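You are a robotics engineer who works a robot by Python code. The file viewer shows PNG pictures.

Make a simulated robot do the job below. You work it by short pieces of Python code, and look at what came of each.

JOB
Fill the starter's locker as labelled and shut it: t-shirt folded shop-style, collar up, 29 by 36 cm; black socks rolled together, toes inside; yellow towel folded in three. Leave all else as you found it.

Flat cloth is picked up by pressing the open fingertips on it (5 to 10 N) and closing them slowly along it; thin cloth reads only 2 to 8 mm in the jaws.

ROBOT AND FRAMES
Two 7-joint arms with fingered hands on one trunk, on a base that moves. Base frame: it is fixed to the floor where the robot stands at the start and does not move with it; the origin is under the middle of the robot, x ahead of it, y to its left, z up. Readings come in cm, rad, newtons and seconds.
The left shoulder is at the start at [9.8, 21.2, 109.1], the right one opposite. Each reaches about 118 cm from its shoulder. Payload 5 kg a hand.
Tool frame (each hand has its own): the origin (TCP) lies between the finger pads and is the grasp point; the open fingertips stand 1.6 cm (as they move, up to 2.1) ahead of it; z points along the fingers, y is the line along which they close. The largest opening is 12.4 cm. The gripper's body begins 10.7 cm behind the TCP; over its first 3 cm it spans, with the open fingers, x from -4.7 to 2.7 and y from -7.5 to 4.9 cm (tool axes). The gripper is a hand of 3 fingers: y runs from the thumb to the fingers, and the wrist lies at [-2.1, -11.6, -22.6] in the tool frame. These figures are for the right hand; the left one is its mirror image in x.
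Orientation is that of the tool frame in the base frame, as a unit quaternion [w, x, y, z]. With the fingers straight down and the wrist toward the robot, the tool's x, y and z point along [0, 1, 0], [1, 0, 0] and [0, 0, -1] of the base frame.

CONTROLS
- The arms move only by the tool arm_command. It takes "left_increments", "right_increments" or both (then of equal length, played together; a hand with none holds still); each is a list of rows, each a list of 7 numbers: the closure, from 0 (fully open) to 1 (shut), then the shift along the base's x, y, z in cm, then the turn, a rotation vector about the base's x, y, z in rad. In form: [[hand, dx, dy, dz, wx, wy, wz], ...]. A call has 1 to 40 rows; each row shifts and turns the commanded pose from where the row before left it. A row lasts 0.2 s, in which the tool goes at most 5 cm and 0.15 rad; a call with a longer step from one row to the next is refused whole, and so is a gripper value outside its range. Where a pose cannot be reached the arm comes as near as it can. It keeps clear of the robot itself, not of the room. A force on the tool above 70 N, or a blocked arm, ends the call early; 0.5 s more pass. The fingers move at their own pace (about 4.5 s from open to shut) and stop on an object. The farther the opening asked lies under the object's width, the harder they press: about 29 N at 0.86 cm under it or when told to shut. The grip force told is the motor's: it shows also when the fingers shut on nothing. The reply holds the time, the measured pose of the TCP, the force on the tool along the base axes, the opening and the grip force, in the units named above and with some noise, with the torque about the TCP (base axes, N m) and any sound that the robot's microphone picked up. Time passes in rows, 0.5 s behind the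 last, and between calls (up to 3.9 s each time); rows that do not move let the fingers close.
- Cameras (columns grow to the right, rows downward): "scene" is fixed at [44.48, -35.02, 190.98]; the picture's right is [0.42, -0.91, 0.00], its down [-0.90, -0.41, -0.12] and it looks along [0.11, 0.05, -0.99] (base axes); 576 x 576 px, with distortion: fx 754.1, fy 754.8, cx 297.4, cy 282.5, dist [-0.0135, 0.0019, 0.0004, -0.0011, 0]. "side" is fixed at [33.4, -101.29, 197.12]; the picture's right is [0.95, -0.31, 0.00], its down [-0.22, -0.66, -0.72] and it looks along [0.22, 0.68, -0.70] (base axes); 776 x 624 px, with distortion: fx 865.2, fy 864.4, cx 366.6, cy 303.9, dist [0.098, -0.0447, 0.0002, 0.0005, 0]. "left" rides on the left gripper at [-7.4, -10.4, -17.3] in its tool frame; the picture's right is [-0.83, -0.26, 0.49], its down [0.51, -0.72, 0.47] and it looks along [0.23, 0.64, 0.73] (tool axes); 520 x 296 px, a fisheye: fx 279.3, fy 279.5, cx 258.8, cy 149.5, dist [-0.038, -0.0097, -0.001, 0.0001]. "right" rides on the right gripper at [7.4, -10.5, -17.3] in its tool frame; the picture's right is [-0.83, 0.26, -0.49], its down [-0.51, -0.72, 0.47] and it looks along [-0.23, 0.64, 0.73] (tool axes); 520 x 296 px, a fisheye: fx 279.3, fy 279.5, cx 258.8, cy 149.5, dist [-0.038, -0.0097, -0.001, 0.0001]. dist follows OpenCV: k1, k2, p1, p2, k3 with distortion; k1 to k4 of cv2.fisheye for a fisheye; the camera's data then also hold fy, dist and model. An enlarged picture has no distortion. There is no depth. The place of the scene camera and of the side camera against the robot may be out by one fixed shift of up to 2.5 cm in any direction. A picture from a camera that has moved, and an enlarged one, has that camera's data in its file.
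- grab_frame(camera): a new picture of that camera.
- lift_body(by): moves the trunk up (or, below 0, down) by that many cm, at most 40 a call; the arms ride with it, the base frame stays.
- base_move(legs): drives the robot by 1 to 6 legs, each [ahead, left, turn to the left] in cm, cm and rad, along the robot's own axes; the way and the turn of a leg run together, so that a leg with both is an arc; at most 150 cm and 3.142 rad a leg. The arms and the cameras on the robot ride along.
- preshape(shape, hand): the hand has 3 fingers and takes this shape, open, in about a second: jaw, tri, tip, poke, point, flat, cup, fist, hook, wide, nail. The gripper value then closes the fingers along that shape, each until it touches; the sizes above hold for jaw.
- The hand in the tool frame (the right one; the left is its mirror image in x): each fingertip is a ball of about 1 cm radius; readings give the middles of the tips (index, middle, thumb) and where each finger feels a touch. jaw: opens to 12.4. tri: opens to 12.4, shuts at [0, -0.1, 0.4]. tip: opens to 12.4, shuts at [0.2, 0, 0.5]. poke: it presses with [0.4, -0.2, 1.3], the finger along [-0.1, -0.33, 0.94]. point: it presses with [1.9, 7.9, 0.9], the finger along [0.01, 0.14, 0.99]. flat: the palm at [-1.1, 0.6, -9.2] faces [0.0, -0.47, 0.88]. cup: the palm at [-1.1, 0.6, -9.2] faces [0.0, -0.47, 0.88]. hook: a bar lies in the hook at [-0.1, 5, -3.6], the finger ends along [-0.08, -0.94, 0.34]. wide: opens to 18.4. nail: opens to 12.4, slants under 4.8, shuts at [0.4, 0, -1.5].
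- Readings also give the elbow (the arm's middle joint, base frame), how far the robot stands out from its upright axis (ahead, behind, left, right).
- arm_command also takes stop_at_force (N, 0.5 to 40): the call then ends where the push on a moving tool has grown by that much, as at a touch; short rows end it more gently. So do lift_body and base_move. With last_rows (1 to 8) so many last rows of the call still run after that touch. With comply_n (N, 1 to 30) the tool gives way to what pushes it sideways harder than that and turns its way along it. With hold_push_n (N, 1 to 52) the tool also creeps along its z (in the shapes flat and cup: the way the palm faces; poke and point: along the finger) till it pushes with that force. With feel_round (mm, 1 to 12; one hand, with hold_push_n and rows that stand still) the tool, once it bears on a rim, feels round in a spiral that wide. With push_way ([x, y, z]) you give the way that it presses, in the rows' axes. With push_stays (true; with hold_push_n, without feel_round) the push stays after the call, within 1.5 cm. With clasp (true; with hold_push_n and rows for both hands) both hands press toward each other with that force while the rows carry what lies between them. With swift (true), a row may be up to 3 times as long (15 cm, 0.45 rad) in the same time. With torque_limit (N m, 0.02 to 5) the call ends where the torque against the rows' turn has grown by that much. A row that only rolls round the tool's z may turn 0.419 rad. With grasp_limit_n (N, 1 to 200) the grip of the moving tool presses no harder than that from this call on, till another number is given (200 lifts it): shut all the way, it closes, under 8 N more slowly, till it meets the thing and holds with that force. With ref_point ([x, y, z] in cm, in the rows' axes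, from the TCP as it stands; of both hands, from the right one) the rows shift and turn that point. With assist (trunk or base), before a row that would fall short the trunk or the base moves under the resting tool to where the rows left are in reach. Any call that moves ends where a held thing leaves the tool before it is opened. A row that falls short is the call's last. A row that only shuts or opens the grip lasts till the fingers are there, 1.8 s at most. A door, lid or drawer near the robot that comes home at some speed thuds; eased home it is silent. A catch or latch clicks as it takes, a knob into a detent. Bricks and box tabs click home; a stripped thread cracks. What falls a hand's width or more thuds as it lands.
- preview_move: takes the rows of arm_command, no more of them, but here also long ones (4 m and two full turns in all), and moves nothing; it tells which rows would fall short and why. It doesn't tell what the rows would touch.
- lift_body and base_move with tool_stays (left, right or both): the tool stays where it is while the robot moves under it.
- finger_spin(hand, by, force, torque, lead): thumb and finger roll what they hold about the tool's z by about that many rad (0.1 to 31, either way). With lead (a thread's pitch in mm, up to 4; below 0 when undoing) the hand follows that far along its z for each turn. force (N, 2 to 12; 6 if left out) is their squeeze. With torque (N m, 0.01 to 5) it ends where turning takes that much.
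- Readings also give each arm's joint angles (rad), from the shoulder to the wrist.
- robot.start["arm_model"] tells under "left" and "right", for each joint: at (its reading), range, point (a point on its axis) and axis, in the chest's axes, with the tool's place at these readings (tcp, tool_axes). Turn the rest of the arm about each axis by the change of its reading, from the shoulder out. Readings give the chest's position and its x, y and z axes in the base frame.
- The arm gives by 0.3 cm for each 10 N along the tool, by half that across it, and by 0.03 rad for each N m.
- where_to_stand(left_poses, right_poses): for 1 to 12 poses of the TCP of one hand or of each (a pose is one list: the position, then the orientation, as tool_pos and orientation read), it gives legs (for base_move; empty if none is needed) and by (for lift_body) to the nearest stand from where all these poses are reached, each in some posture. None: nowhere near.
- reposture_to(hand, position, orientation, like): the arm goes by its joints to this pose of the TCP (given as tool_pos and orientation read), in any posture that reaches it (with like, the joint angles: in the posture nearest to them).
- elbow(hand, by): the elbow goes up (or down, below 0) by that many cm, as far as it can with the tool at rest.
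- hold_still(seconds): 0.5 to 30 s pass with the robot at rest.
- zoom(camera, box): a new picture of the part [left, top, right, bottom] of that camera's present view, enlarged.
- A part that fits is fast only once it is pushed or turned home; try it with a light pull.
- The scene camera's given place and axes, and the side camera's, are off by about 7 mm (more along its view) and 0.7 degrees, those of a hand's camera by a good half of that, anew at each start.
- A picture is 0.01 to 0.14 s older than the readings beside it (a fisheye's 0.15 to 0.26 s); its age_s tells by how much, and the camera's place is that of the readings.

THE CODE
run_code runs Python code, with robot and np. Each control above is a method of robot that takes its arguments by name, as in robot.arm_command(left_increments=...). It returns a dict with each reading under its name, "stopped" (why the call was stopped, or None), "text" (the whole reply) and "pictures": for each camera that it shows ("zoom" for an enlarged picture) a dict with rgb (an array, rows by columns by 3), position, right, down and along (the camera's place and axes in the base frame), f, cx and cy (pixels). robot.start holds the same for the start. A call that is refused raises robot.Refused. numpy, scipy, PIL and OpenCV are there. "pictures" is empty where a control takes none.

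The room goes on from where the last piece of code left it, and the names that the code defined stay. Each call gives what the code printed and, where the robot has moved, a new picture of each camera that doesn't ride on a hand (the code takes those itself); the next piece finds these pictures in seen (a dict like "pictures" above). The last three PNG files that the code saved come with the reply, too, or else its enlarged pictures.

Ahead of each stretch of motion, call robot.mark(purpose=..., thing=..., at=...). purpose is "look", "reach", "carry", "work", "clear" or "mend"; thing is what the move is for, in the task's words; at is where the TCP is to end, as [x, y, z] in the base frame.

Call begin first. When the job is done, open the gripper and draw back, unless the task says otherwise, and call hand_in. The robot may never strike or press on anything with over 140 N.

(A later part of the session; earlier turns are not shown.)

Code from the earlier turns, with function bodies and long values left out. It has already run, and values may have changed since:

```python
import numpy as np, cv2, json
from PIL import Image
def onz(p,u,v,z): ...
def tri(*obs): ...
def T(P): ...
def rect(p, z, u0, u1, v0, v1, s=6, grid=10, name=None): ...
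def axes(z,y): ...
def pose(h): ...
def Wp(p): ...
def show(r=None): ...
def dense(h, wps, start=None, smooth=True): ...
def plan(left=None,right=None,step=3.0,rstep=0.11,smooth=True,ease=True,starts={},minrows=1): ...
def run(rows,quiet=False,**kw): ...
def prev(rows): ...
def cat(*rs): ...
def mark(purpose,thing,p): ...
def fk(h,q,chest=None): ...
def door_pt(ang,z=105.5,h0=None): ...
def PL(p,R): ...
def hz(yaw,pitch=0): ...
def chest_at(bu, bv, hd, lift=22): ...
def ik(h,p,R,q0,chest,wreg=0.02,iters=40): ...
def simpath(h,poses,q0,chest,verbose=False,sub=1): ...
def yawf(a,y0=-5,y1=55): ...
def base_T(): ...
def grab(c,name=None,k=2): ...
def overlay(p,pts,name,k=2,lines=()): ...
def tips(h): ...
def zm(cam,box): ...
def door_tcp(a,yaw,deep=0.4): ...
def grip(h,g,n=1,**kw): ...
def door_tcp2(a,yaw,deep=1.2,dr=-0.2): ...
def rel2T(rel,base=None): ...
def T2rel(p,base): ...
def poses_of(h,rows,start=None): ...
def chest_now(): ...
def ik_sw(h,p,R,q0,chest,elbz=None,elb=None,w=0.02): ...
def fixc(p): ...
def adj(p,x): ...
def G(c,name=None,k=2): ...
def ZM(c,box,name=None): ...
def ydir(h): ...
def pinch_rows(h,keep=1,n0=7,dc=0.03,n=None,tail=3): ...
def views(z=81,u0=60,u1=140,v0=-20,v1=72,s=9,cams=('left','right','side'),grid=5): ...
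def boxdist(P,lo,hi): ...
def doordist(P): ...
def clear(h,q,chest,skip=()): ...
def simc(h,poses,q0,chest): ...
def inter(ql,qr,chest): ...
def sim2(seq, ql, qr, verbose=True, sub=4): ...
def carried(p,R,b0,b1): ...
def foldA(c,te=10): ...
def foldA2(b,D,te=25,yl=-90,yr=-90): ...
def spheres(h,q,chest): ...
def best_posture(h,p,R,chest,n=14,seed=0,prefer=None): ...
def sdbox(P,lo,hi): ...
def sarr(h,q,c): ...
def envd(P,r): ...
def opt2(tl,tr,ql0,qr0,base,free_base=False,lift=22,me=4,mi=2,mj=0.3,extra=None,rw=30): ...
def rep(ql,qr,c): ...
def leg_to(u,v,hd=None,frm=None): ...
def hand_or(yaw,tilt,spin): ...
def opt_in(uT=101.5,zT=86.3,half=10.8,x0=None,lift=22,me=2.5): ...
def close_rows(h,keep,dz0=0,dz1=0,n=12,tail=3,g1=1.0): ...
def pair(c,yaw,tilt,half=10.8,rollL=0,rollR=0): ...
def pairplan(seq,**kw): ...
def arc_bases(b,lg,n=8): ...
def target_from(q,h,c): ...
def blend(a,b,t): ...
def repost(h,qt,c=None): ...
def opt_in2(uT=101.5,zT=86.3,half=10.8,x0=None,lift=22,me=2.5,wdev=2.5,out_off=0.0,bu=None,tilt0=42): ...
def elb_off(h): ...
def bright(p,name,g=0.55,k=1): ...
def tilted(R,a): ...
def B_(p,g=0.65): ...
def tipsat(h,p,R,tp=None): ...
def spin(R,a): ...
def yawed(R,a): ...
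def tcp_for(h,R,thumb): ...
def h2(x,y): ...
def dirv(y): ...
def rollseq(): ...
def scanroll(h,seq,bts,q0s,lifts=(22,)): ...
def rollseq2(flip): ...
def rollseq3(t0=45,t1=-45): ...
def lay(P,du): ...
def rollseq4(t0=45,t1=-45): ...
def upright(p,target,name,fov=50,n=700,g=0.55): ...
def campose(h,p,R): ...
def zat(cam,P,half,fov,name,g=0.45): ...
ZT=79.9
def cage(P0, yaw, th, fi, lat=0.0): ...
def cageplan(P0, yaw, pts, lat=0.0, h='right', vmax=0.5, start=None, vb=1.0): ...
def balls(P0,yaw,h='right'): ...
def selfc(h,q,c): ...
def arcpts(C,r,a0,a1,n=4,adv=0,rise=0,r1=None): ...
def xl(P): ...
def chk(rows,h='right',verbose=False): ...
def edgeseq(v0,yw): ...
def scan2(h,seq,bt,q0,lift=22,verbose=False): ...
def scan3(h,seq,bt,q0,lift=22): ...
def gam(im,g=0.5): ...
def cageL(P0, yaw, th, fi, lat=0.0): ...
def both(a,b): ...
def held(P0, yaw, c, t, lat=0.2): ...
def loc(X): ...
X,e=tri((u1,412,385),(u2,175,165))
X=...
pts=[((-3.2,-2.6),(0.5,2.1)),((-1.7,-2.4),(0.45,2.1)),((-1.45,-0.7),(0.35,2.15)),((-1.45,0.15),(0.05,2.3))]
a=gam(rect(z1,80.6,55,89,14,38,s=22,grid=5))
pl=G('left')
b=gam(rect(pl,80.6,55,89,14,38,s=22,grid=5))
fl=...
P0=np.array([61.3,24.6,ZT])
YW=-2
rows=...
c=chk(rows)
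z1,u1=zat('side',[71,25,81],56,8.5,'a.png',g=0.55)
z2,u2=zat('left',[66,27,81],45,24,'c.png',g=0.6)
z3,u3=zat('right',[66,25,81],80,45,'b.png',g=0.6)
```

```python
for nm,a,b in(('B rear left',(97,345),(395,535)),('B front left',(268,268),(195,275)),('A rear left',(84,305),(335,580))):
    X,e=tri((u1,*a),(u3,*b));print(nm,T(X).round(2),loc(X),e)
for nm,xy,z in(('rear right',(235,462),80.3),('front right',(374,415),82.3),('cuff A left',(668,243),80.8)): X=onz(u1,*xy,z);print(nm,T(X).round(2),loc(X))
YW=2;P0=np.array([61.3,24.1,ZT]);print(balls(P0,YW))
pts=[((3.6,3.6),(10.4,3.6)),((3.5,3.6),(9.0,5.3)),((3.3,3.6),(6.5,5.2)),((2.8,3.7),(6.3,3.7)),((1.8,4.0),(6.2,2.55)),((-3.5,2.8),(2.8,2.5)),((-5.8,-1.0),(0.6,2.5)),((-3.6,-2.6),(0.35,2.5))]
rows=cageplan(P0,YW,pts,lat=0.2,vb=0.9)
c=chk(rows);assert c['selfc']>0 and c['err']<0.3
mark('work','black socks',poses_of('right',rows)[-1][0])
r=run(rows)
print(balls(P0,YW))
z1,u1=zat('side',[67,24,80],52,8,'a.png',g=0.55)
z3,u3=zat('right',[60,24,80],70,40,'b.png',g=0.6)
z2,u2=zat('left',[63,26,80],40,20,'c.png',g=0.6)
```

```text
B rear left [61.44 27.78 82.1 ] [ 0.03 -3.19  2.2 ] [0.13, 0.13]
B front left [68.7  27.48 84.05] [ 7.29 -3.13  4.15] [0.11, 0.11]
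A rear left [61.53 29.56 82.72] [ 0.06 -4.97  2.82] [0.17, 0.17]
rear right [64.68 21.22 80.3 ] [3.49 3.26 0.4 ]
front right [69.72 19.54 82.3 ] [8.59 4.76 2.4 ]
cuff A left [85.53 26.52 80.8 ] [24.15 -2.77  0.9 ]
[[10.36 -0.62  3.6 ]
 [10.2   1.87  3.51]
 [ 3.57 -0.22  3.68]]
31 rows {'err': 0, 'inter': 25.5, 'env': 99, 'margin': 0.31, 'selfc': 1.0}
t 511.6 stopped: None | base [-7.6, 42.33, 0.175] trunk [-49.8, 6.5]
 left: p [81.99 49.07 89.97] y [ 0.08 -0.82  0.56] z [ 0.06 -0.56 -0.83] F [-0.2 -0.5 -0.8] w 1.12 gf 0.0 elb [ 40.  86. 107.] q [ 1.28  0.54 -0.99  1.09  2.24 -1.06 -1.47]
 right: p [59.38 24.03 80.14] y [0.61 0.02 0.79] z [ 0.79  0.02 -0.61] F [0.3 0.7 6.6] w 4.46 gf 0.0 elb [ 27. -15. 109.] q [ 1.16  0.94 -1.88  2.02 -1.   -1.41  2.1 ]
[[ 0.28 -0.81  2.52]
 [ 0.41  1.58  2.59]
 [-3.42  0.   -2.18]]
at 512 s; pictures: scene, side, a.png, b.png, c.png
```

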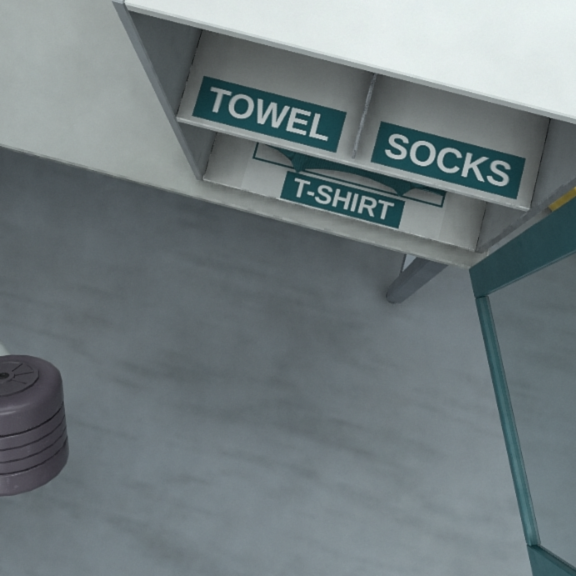

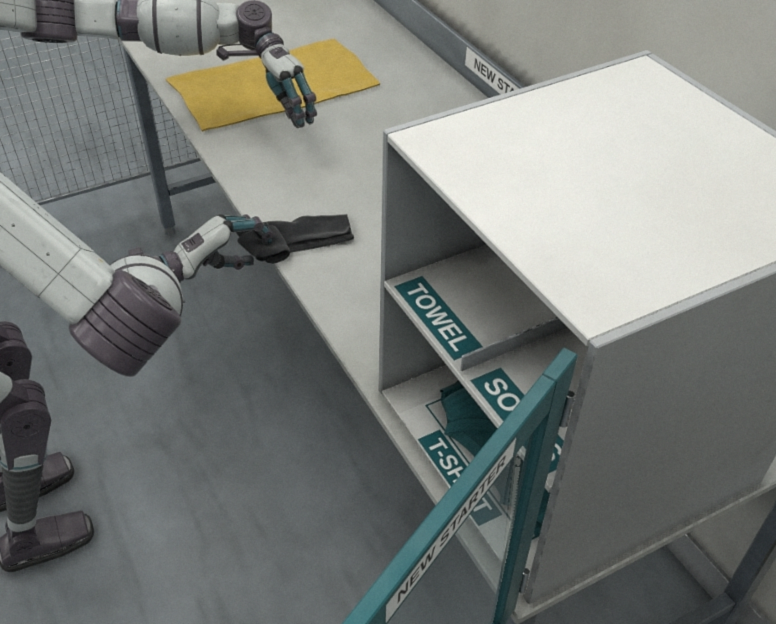

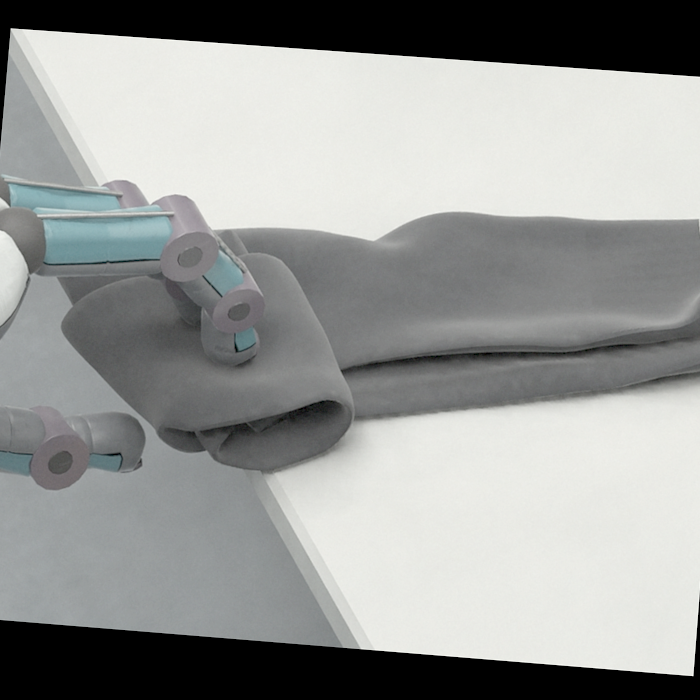

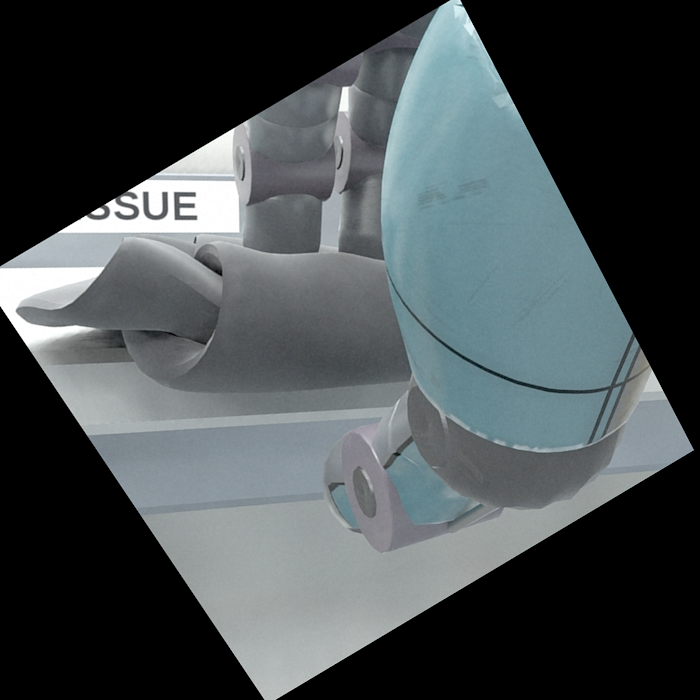

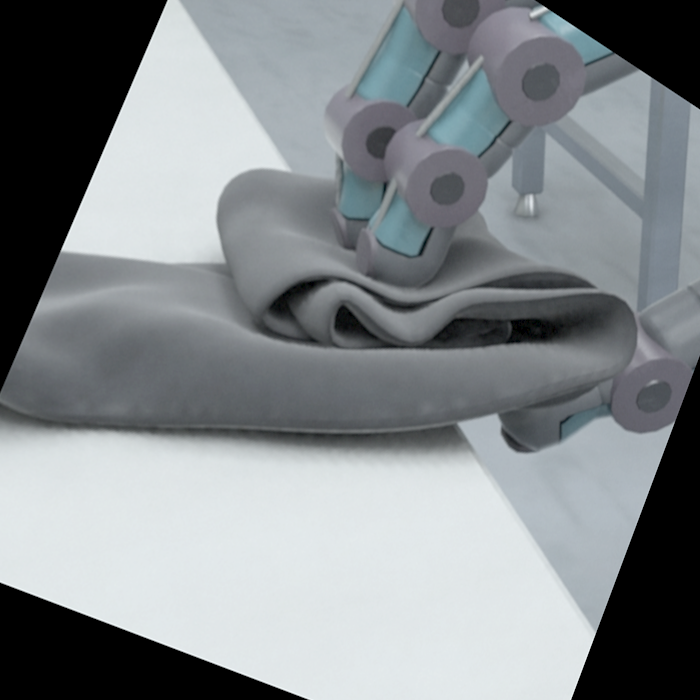

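```python
pts=[((-3.6,-2.6),(0.35,2.5)),((-1.8,-2.4),(0.35,2.5)),((-1.45,-0.8),(0.3,2.55)),((-1.45,0.0),(0.1,2.7))]
rows=cageplan(P0,YW,pts,lat=0.2,vb=0.7)
rows['right_increments']+=[[1,0,0,0,0,0,0]]*4
c=chk(rows);assert c['selfc']>0 and c['err']<0.3
mark('work','black socks',poses_of('right',rows)[-1][0])
r=run(rows,grasp_limit_n=12)
print(balls(P0,YW))
z1,u1=zat('side',[69,24,80],56,8.5,'a.png',g=0.55)
z2,u2=zat('left',[63,26,80],40,20,'c.png',g=0.6)
a=gam(rect(z1,80.6,55,85,14,38,s=22,grid=5));pl=G('left');b=gam(rect(pl,80.6,55,85,14,38,s=22,grid=5))
Image.fromarray(np.hstack([a,b])).save('b.png')
fl=[held(P0,0,(-0.9,3.6),32,0.2),held(P0,-4,(0.9,5.8),2,0.1),held(P0,-9,(3.6,5.9),-30,-0.1),held(P0,-14,(6.1,4.3),-57,-0.8)]
print(fl[-1][0])
rows=plan(right=fl,step=1.4,rstep=0.13);c=chk(rows,verbose=True)
```

```text
13 rows {'err': 0, 'inter': 37.7, 'env': 99, 'margin': 0.48, 'selfc': 1.0}
t 514.9 stopped: None | base [-7.6, 42.33, 0.175] trunk [-49.8, 6.5]
 left: p [82.01 49.07 89.99] y [ 0.08 -0.82  0.56] z [ 0.06 -0.56 -0.83] F [-0.1 -0.2 -0.5] w 1.12 gf 0.1 elb [ 41.  86. 107.] q [ 1.28  0.54 -0.99  1.09  2.24 -1.06 -1.47]
 right: p [60.24 24.11 81.46] y [0.5  0.02 0.87] z [ 0.87  0.04 -0.5 ] F [0.5 0.9 5.5] w 1.4 gf 12.4 elb [ 27. -14. 108.] q [ 1.15  0.93 -1.88  1.97 -1.14 -1.46  2.15]
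[[ 0.17 -0.96  2.71]
 [ 0.21  1.49  2.86]
 [-1.58 -0.06  0.27]]
[67.8  23.51 84.43]
18 rows {'err': 0, 'inter': 19.7, 'env': 99, 'margin': 0.28, 'selfc': 1.0}
   left [82.01 49.07 89.99] q [ 1.24  0.52 -0.9   1.09  2.15 -1.1  -1.44] elb [ 40.  85. 106.] wr [ 81.8  71.4 102.2] m0.71 j5 {}
   right [67.8  23.51 84.43] q [ 1.64  0.64 -1.64  1.26  1.69 -1.51  0.84] elb [ 44.  -4. 120.] wr [ 79.5  18.4 106.4] m0.50 j6 {}
   inter (19.7, 'hand', 'cam')
at 515 s; pictures: scene, side, a.png, c.png, b.png
```

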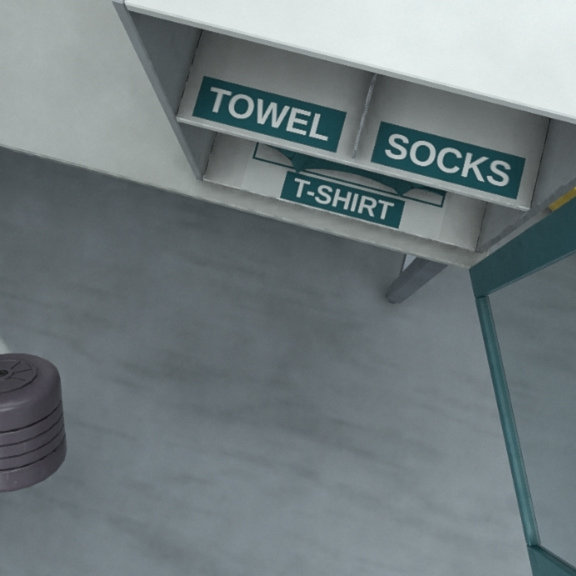

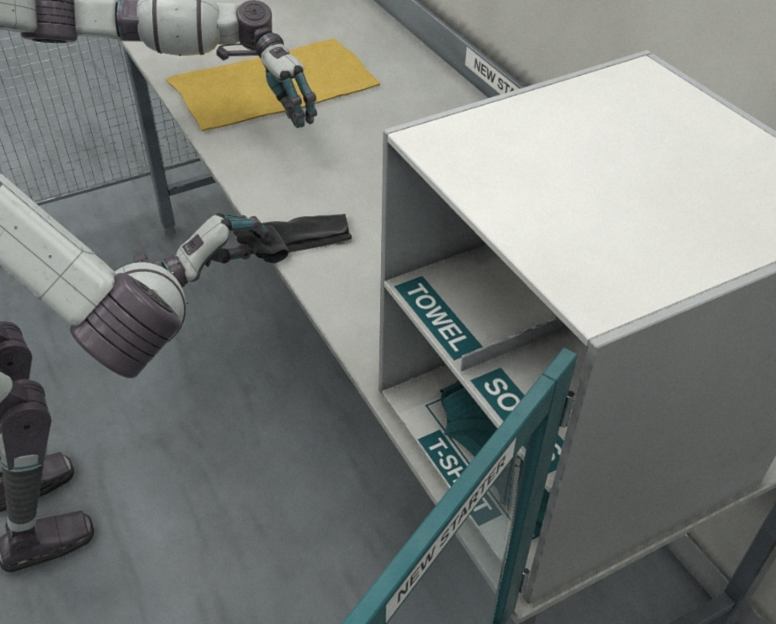

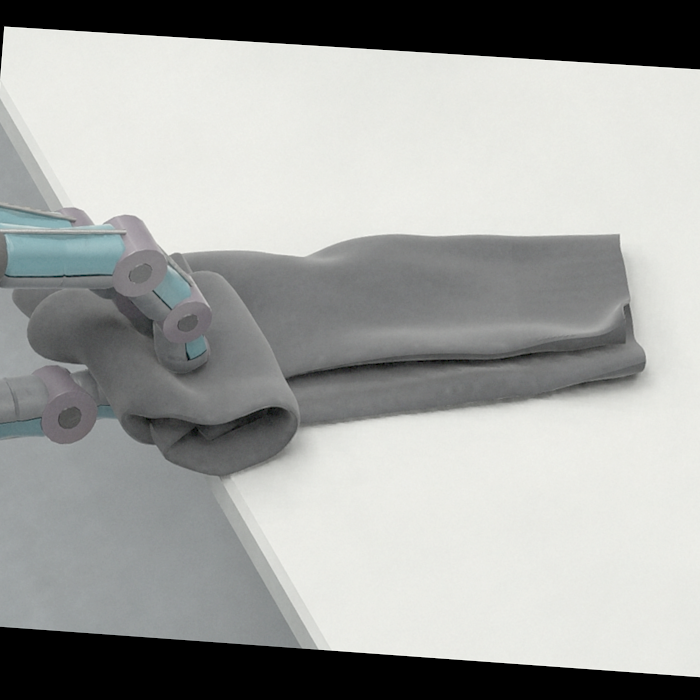

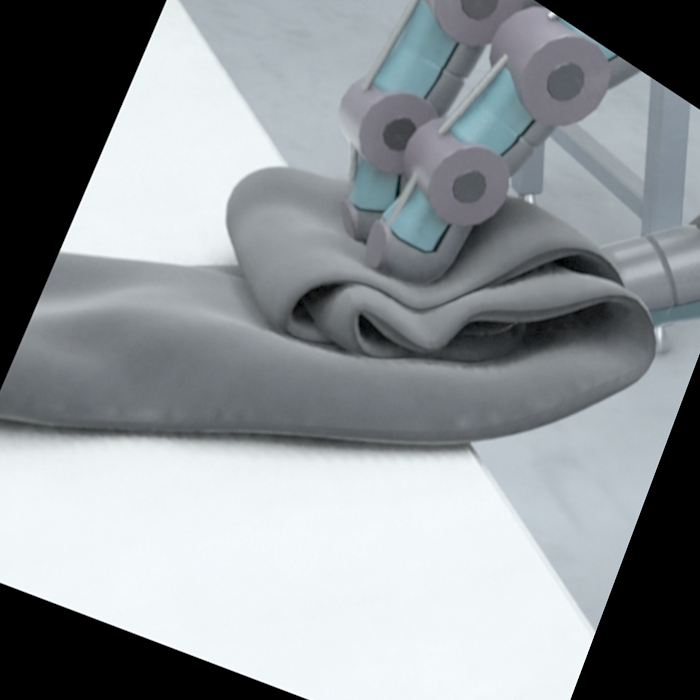

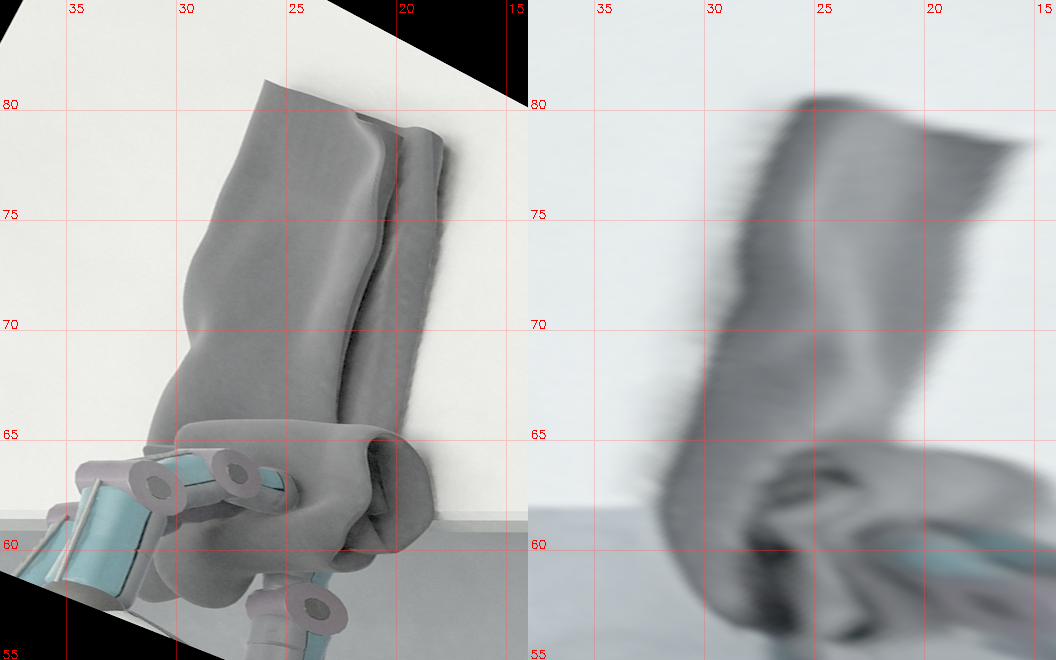

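```python
assert c['selfc']>0 and c['err']<0.3
mark('work','black socks',fl[-1][0])
r=run(rows)
YW=-13;P0=np.array([61.3,25.0,ZT])
print(balls(P0,YW))
z1,u1=zat('side',[69,24,81],52,8,'a.png',g=0.55)
z3,u3=zat('right',[67,24,81],80,45,'b.png',g=0.6)
z2,u2=zat('left',[68,26,81],50,26,'c.png',g=0.6)
```

```text
t 518.9 stopped: None | base [-7.6, 42.33, 0.175] trunk [-49.8, 6.5]
 left: p [82.02 49.05 89.99] y [ 0.08 -0.82  0.56] z [ 0.06 -0.56 -0.83] F [-0.2 -0.4 -0.4] w 1.12 gf 0.1 elb [ 40.  86. 107.] q [ 1.28  0.54 -0.99  1.09  2.24 -1.06 -1.47]
 right: p [67.73 23.51 84.36] y [ 0.53 -0.14 -0.84] z [-0.81  0.2  -0.54] F [ 1.1  0.5 -0.5] w 0.75 gf 11.5 elb [ 44.  -4. 119.] q [ 1.62  0.64 -1.62  1.26  1.68 -1.52  0.84]
[[ 6.83 -0.83  3.26]
 [ 6.92  1.48  3.16]
 [ 5.5   0.07  5.59]]
at 519 s; pictures: scene, side, a.png, b.png, c.png
```

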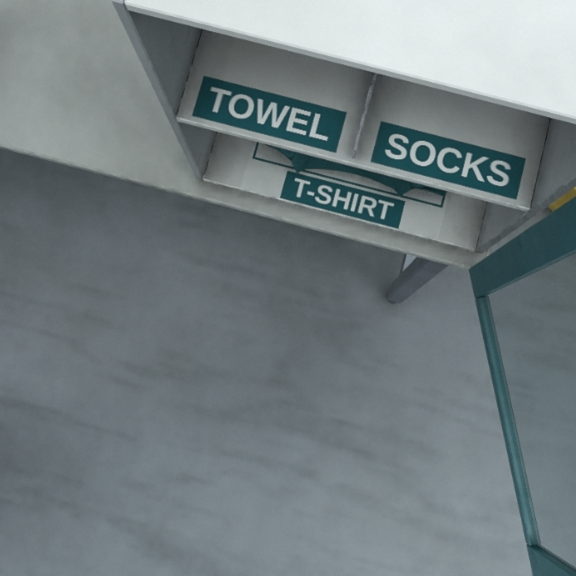

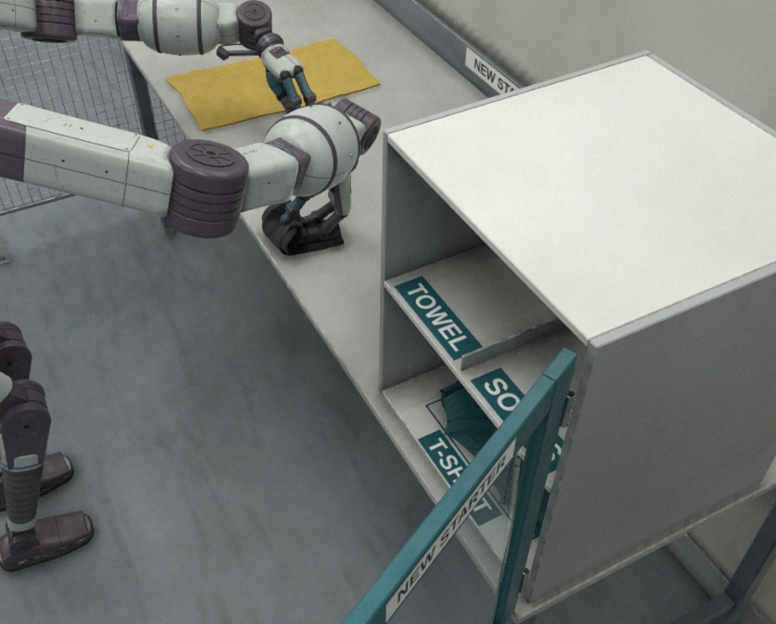

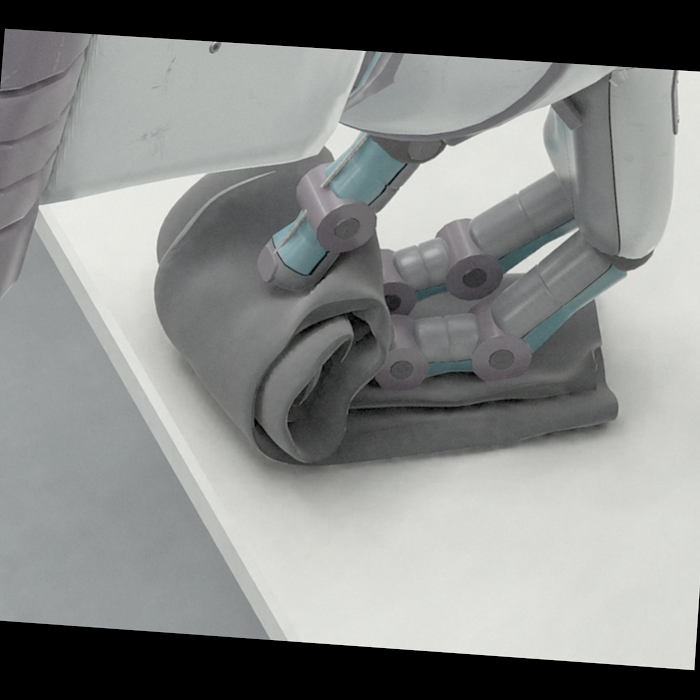

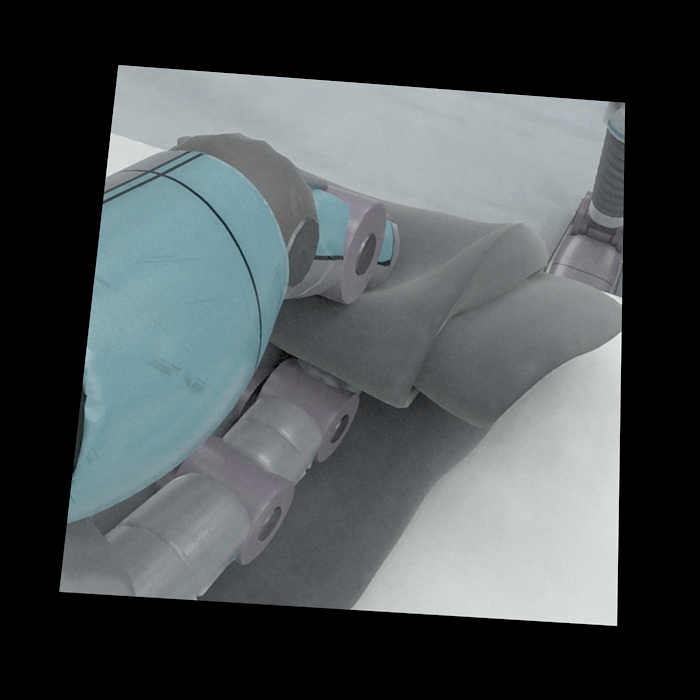

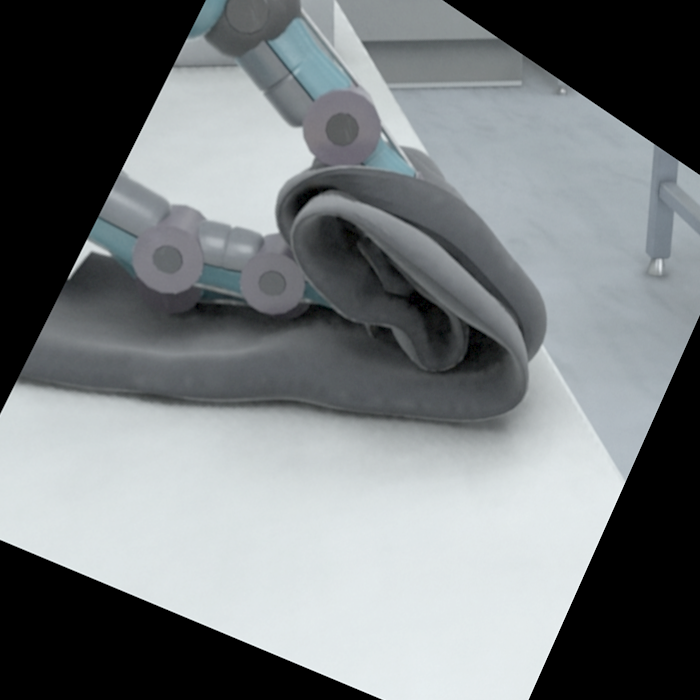

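```python
rows=cageplan(P0,YW,[((5.6,5.25),(6.85,3.35)),((5.4,5.6),(8.2,3.1)),((4.9,5.0),(10.2,3.0)),((4.3,4.1),(11.4,3.8))],lat=0.2,vb=0.7)
c=chk(rows);assert c['selfc']>0 and c['err']<0.3
mark('work','black socks',poses_of('right',rows)[-1][0])
r=run(rows)
print(balls(P0,YW))
z1,u1=zat('side',[69,24,81],48,7.4,'a.png',g=0.55)
z2,u2=zat('left',[68,26,81],50,26,'c.png',g=0.6)
z3,u3=zat('right',[67,25,81],80,45,'b.png',g=0.6)
```

```text
10 rows {'err': 0, 'inter': 19.6, 'env': 99, 'margin': 0.57, 'selfc': 1.0}
t 521.4 stopped: None | base [-7.6, 42.33, 0.175] trunk [-49.8, 6.5]
 left: p [82.01 49.05 89.99] y [ 0.08 -0.82  0.56] z [ 0.06 -0.56 -0.83] F [-0.1 -0.4 -0.6] w 1.12 gf 0.1 elb [ 40.  86. 107.] q [ 1.28  0.54 -0.99  1.09  2.24 -1.06 -1.47]
 right: p [69.04 23.21 84.31] y [ 0.97 -0.23 -0.05] z [-0.05  0.01 -1.  ] F [0.4 0.4 0.4] w 4.74 gf 0.1 elb [ 37. -13. 121.] q [ 1.63  0.88 -1.73  1.93  0.62 -1.21  1.55]
[[11.29 -0.89  3.72]
 [11.35  1.63  3.81]
 [ 4.35  0.04  4.32]]
at 522 s; pictures: scene, side, a.png, c.png, b.png
```

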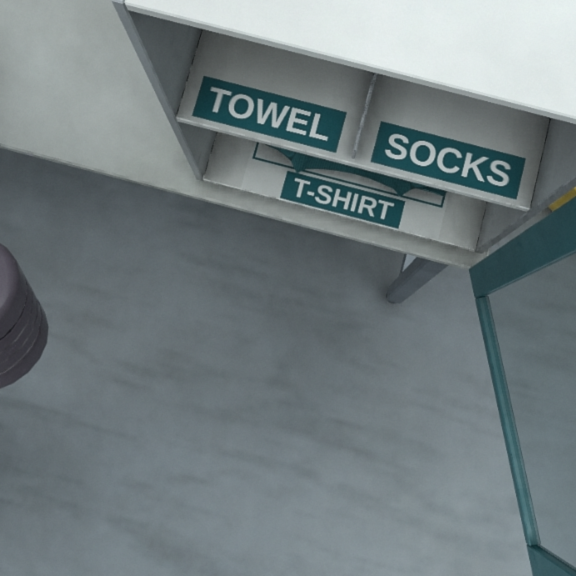

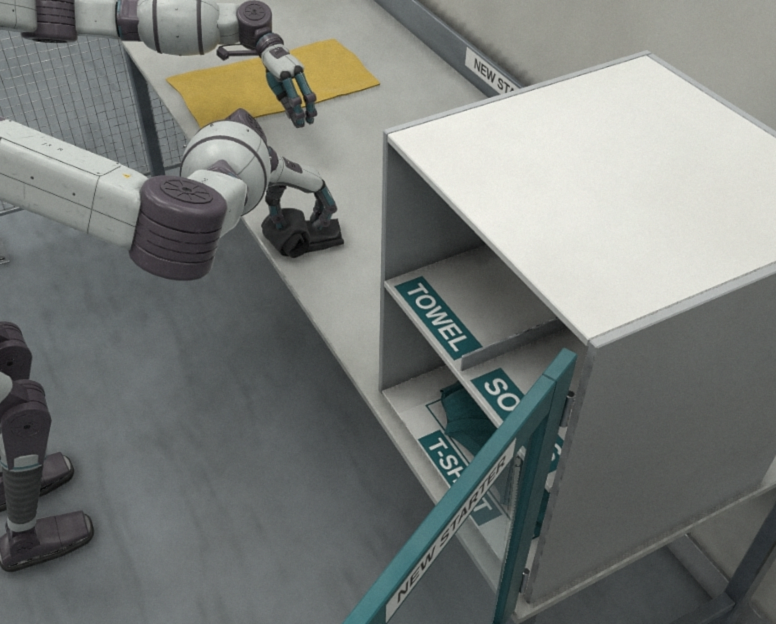

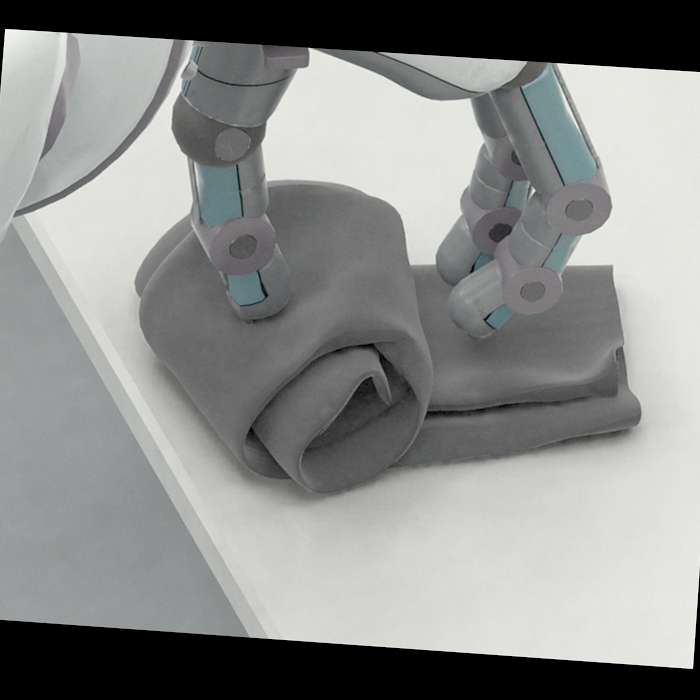

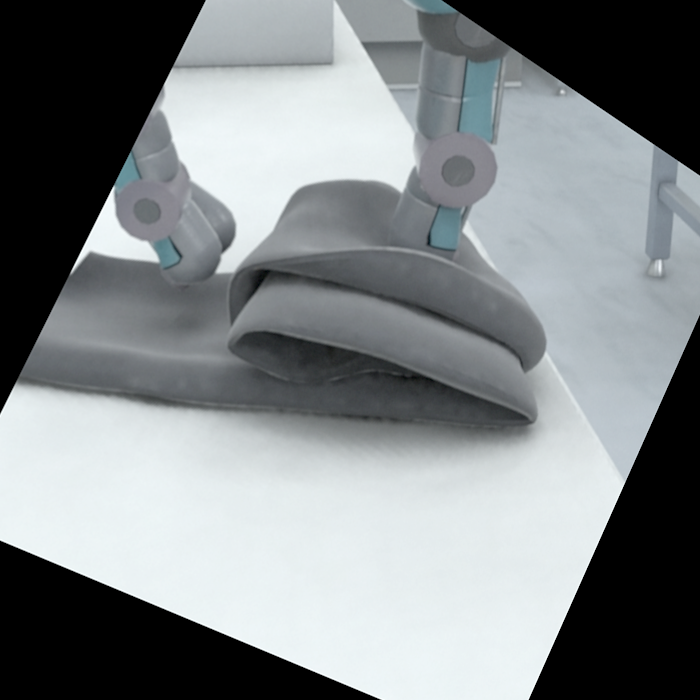

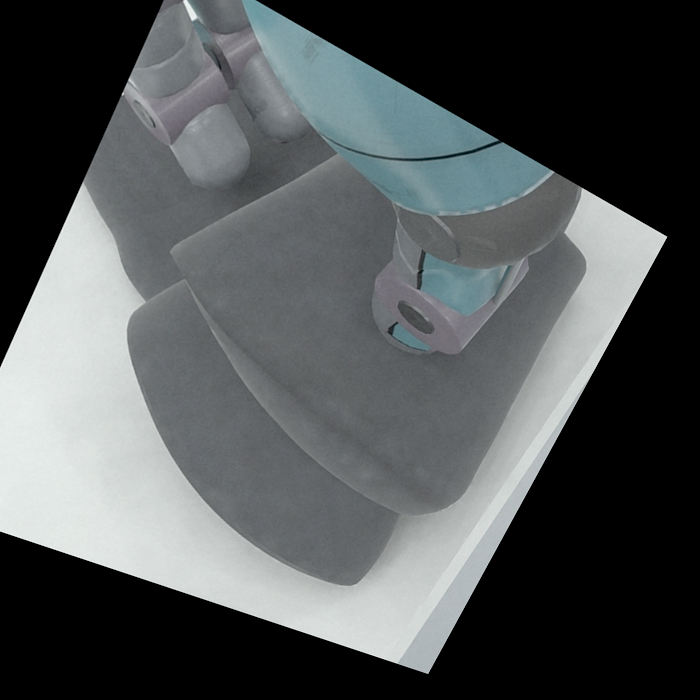

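```python
for nm,a,b in(('B rear left',(140,320),(440,505)),('B front left',(335,185),(175,250))):
    X,e=tri((u1,*a),(u3,*b));print(nm,T(X).round(2),e)
for nm,xy,z in(('rear right',(245,462),80.6),('front right',(430,385),82.8),('cuff A left',(612,266),80.8),('cuff B right',(638,420),80.4)): X=onz(u1,*xy,z);print(nm,T(X).round(2))
YW=-6;P0=np.array([61.3,24.2,ZT]);print(balls(P0,YW))
pts=[((4.3,4.1),(11.4,3.8)),((4.1,4.2),(9.8,6.2)),((3.7,4.2),(6.9,6.1)),((3.0,4.4),(6.5,4.5)),((2.0,4.7),(6.4,3.05)),((-3.7,3.6),(2.9,3.0)),((-6.1,-0.6),(0.6,3.0)),((-3.9,-2.5),(0.35,3.0))]
rows=cageplan(P0,YW,pts,lat=0.2,vb=0.9)
c=chk(rows);assert c['selfc']>0 and c['err']<0.3
mark('work','black socks',poses_of('right',rows)[-1][0])
r=run(rows)
print(balls(P0,YW))
z1,u1=zat('side',[65,24,80],48,7.4,'a.png',g=0.55)
z3,u3=zat('right',[60,24,80],70,40,'b.png',g=0.6)
z2,u2=zat('left',[63,26,80],44,22,'c.png',g=0.6)
```

```text
B rear left [62.62 27.28 81.75] [0.08, 0.08]
B front left [70.   27.1  85.73] [0.31, 0.31]
rear right [63.79 20.34 80.6 ]
front right [69.94 19.28 82.8 ]
cuff A left [79.17 25.   80.8 ]
cuff B right [76.8  17.62 80.4 ]
[[11.23 -0.31  3.72]
 [10.99  2.2   3.81]
 [ 4.23 -0.23  4.32]]
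35 rows {'err': 0, 'inter': 24.1, 'env': 99, 'margin': 0.3, 'selfc': 1.0}
Traceback (most recent call last):
  File "code228", line 9, in <module>
    r=run(rows)
  File "code8", line 65, in run
    r=upd(robot.arm_command(**part,**kw))
          ~~~~~~~~~~~~~~~~~^^^^^^^^^^^^^
Refused: row 1 steps farther than a row can; nothing moved
at 522 s; pictures: scene, side
```

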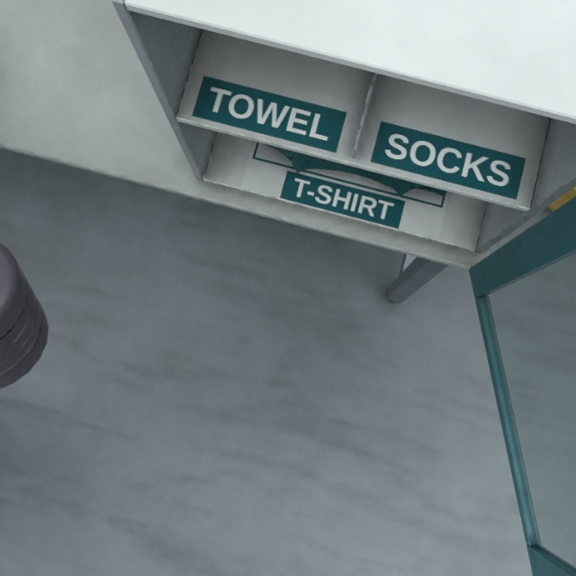

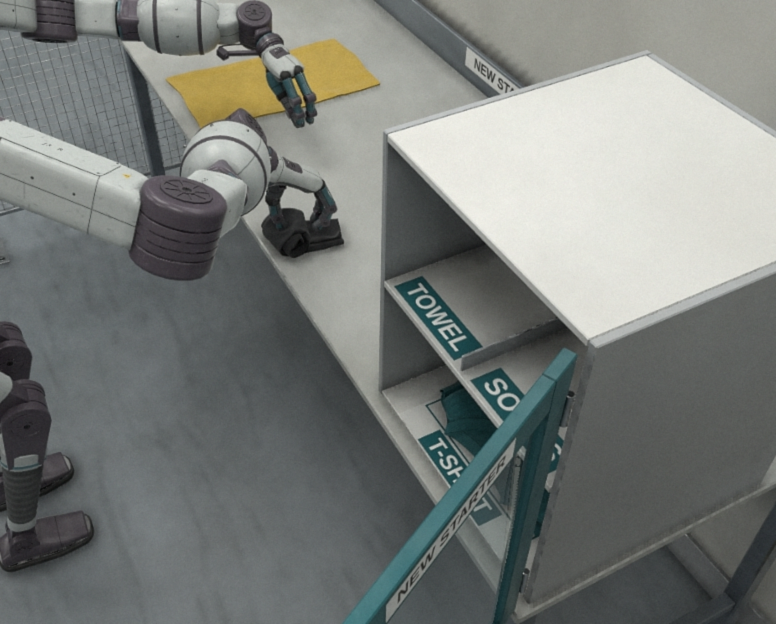

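```python
def split(rows):
    o={}
    for h,rr in rows.items():
        o[h]=[]
        for x in rr:
            k=int(np.ceil(max(np.linalg.norm(x[1:4])/4.9,np.linalg.norm(x[4:7])/0.14,1e-6)))
            o[h]+=[[x[0]]+[v/k for v in x[1:]]]*k
    return o
pts=[((4.3,4.1),(11.4,3.8)),((4.1,4.2),(10.0,6.6)),((3.6,4.3),(6.9,6.7)),((3.0,4.4),(6.5,4.5)),((2.0,4.7),(6.4,3.05)),((-3.7,3.6),(2.9,3.0)),((-6.1,-0.6),(0.6,3.0)),((-3.9,-2.5),(0.35,3.0))]
rows=split(cageplan(P0,YW,pts,lat=0.2,vb=0.9))
c=chk(rows);assert c['selfc']>0 and c['err']<0.3
mark('work','black socks',poses_of('right',rows)[-1][0])
r=run(rows)
print(balls(P0,YW))
z1,u1=zat('side',[65,24,80],48,7.4,'a.png',g=0.55)
z3,u3=zat('right',[60,24,80],70,40,'b.png',g=0.6)
z2,u2=zat('left',[63,26,80],44,22,'c.png',g=0.6)
```

```text
37 rows {'err': 0, 'inter': 24.1, 'env': 99, 'margin': 0.3, 'selfc': 1.0}
t 529.8 stopped: None | base [-7.6, 42.32, 0.175] trunk [-49.8, 6.5]
 left: p [82.   49.06 90.  ] y [ 0.08 -0.82  0.56] z [ 0.06 -0.56 -0.83] F [-0.2 -0.3 -0.5] w 1.12 gf 0.0 elb [ 40.  86. 107.] q [ 1.28  0.54 -0.99  1.09  2.24 -1.06 -1.47]
 right: p [59.25 24.31 80.39] y [ 0.6  -0.06  0.8 ] z [ 0.79 -0.08 -0.61] F [0.4 0.2 4.7] w 4.94 gf 0.0 elb [ 30. -12. 109.] q [ 1.23  0.86 -1.97  2.03 -0.89 -1.61  2.08]
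[[ 0.35 -0.83  2.94]
 [ 0.5   1.69  3.06]
 [-3.85  0.09 -2.5 ]]
at 530 s; pictures: scene, side, a.png, b.png, c.png
```

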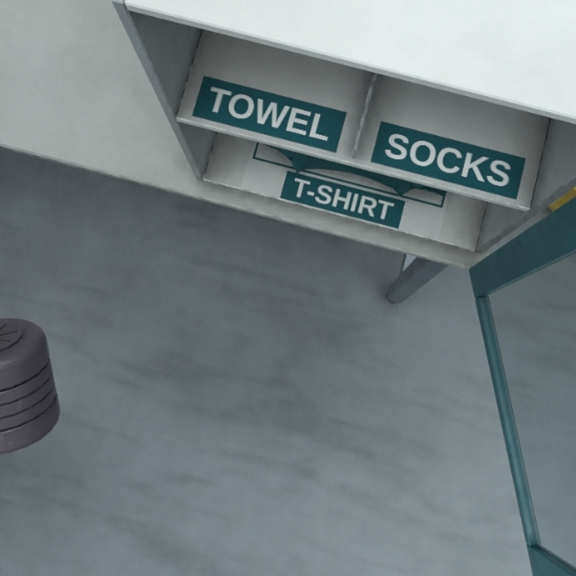

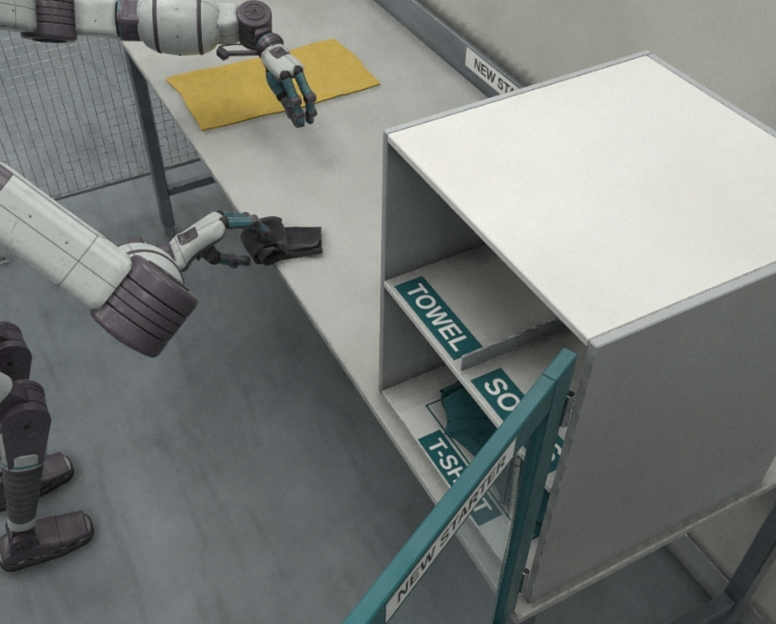

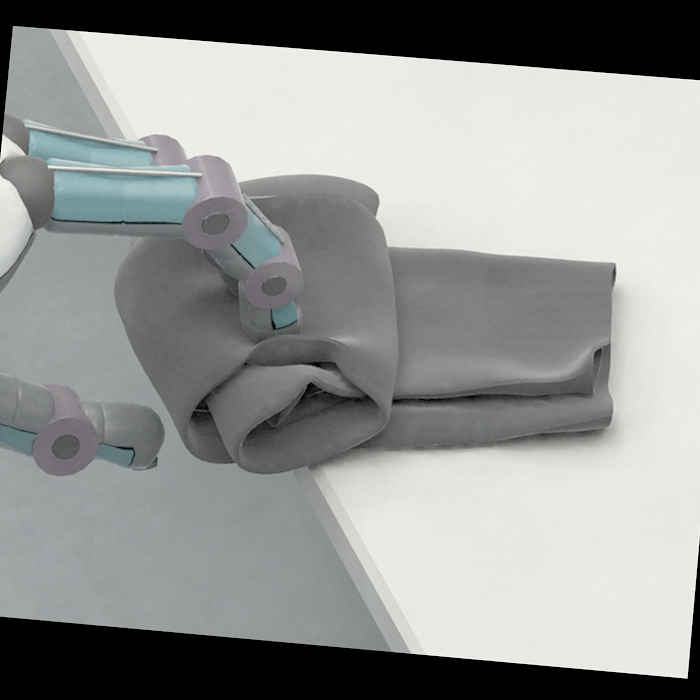

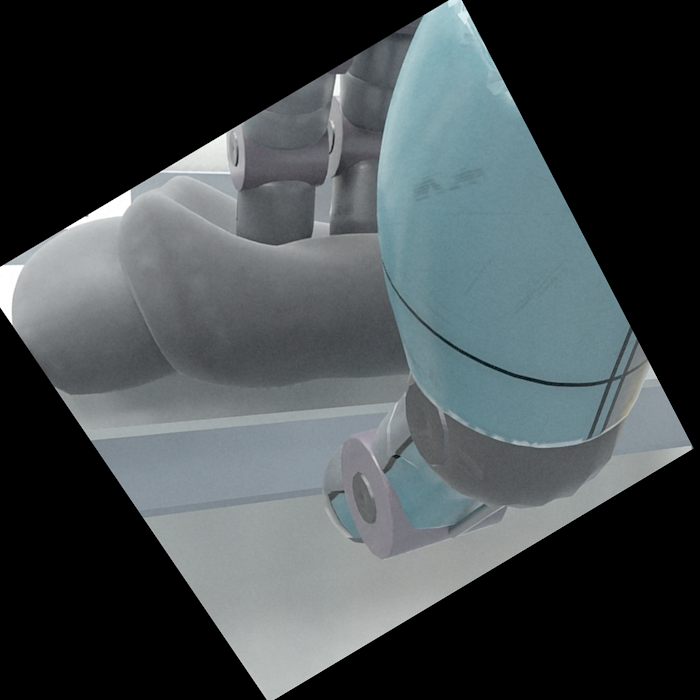

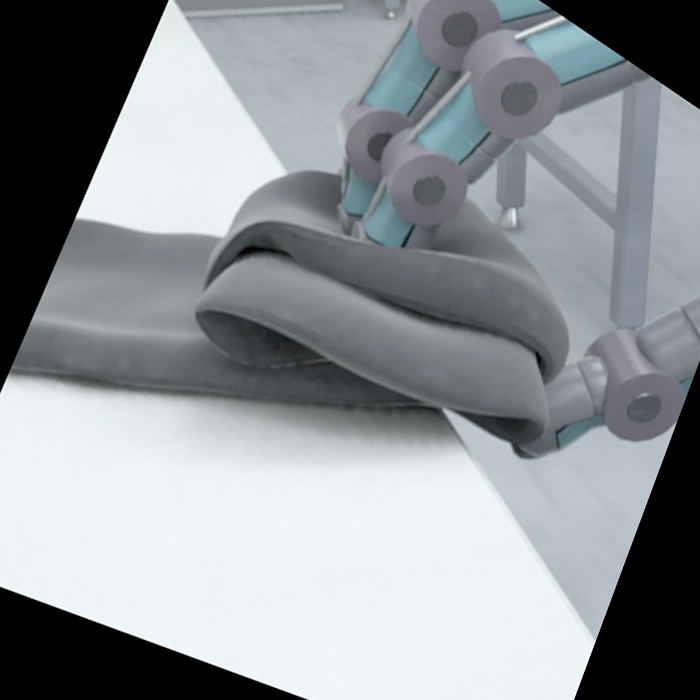

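```python
pts=[((-3.9,-2.5),(0.35,3.0)),((-1.9,-2.3),(0.35,3.0)),((-1.45,-0.9),(0.3,3.0)),((-1.45,0.0),(0.15,3.05))]
rows=split(cageplan(P0,YW,pts,lat=0.2,vb=0.7))
rows['right_increments']+=[[1,0,0,0,0,0,0]]*4
c=chk(rows);assert c['selfc']>0 and c['err']<0.3
mark('work','black socks',poses_of('right',rows)[-1][0])
r=run(rows,grasp_limit_n=12)
print(balls(P0,YW))
z1,u1=zat('side',[65,24,80],48,7.4,'a.png',g=0.55)
z2,u2=zat('left',[63,26,80],44,22,'c.png',g=0.6)
a=gam(rect(z1,80.6,55,79,14,38,s=24,grid=5));pl=G('left');b=gam(rect(pl,80.6,55,79,14,38,s=24,grid=5))
Image.fromarray(np.hstack([a,b])).save('b.png')
```

```text
12 rows {'err': 0, 'inter': 37.0, 'env': 99, 'margin': 0.46, 'selfc': 1.0}
t 532.9 stopped: None | base [-7.6, 42.33, 0.175] trunk [-49.8, 6.5]
 left: p [82.01 49.07 89.97] y [ 0.08 -0.82  0.56] z [ 0.06 -0.56 -0.83] F [-0.2 -0.4 -0.5] w 1.12 gf 0.1 elb [ 40.  86. 107.] q [ 1.28  0.54 -0.99  1.09  2.24 -1.06 -1.47]
 right: p [60.24 24.41 81.65] y [ 0.46 -0.05  0.89] z [ 0.88 -0.09 -0.46] F [0.9 0.7 6.7] w 1.36 gf 12.2 elb [ 30. -11. 107.] q [ 1.2   0.83 -1.97  1.95 -1.04 -1.69  2.11]
[[ 0.06 -0.9   2.82]
 [ 0.1   1.42  2.95]
 [-1.57 -0.07  0.32]]
at 533 s; pictures: scene, side, a.png, c.png, b.png
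```

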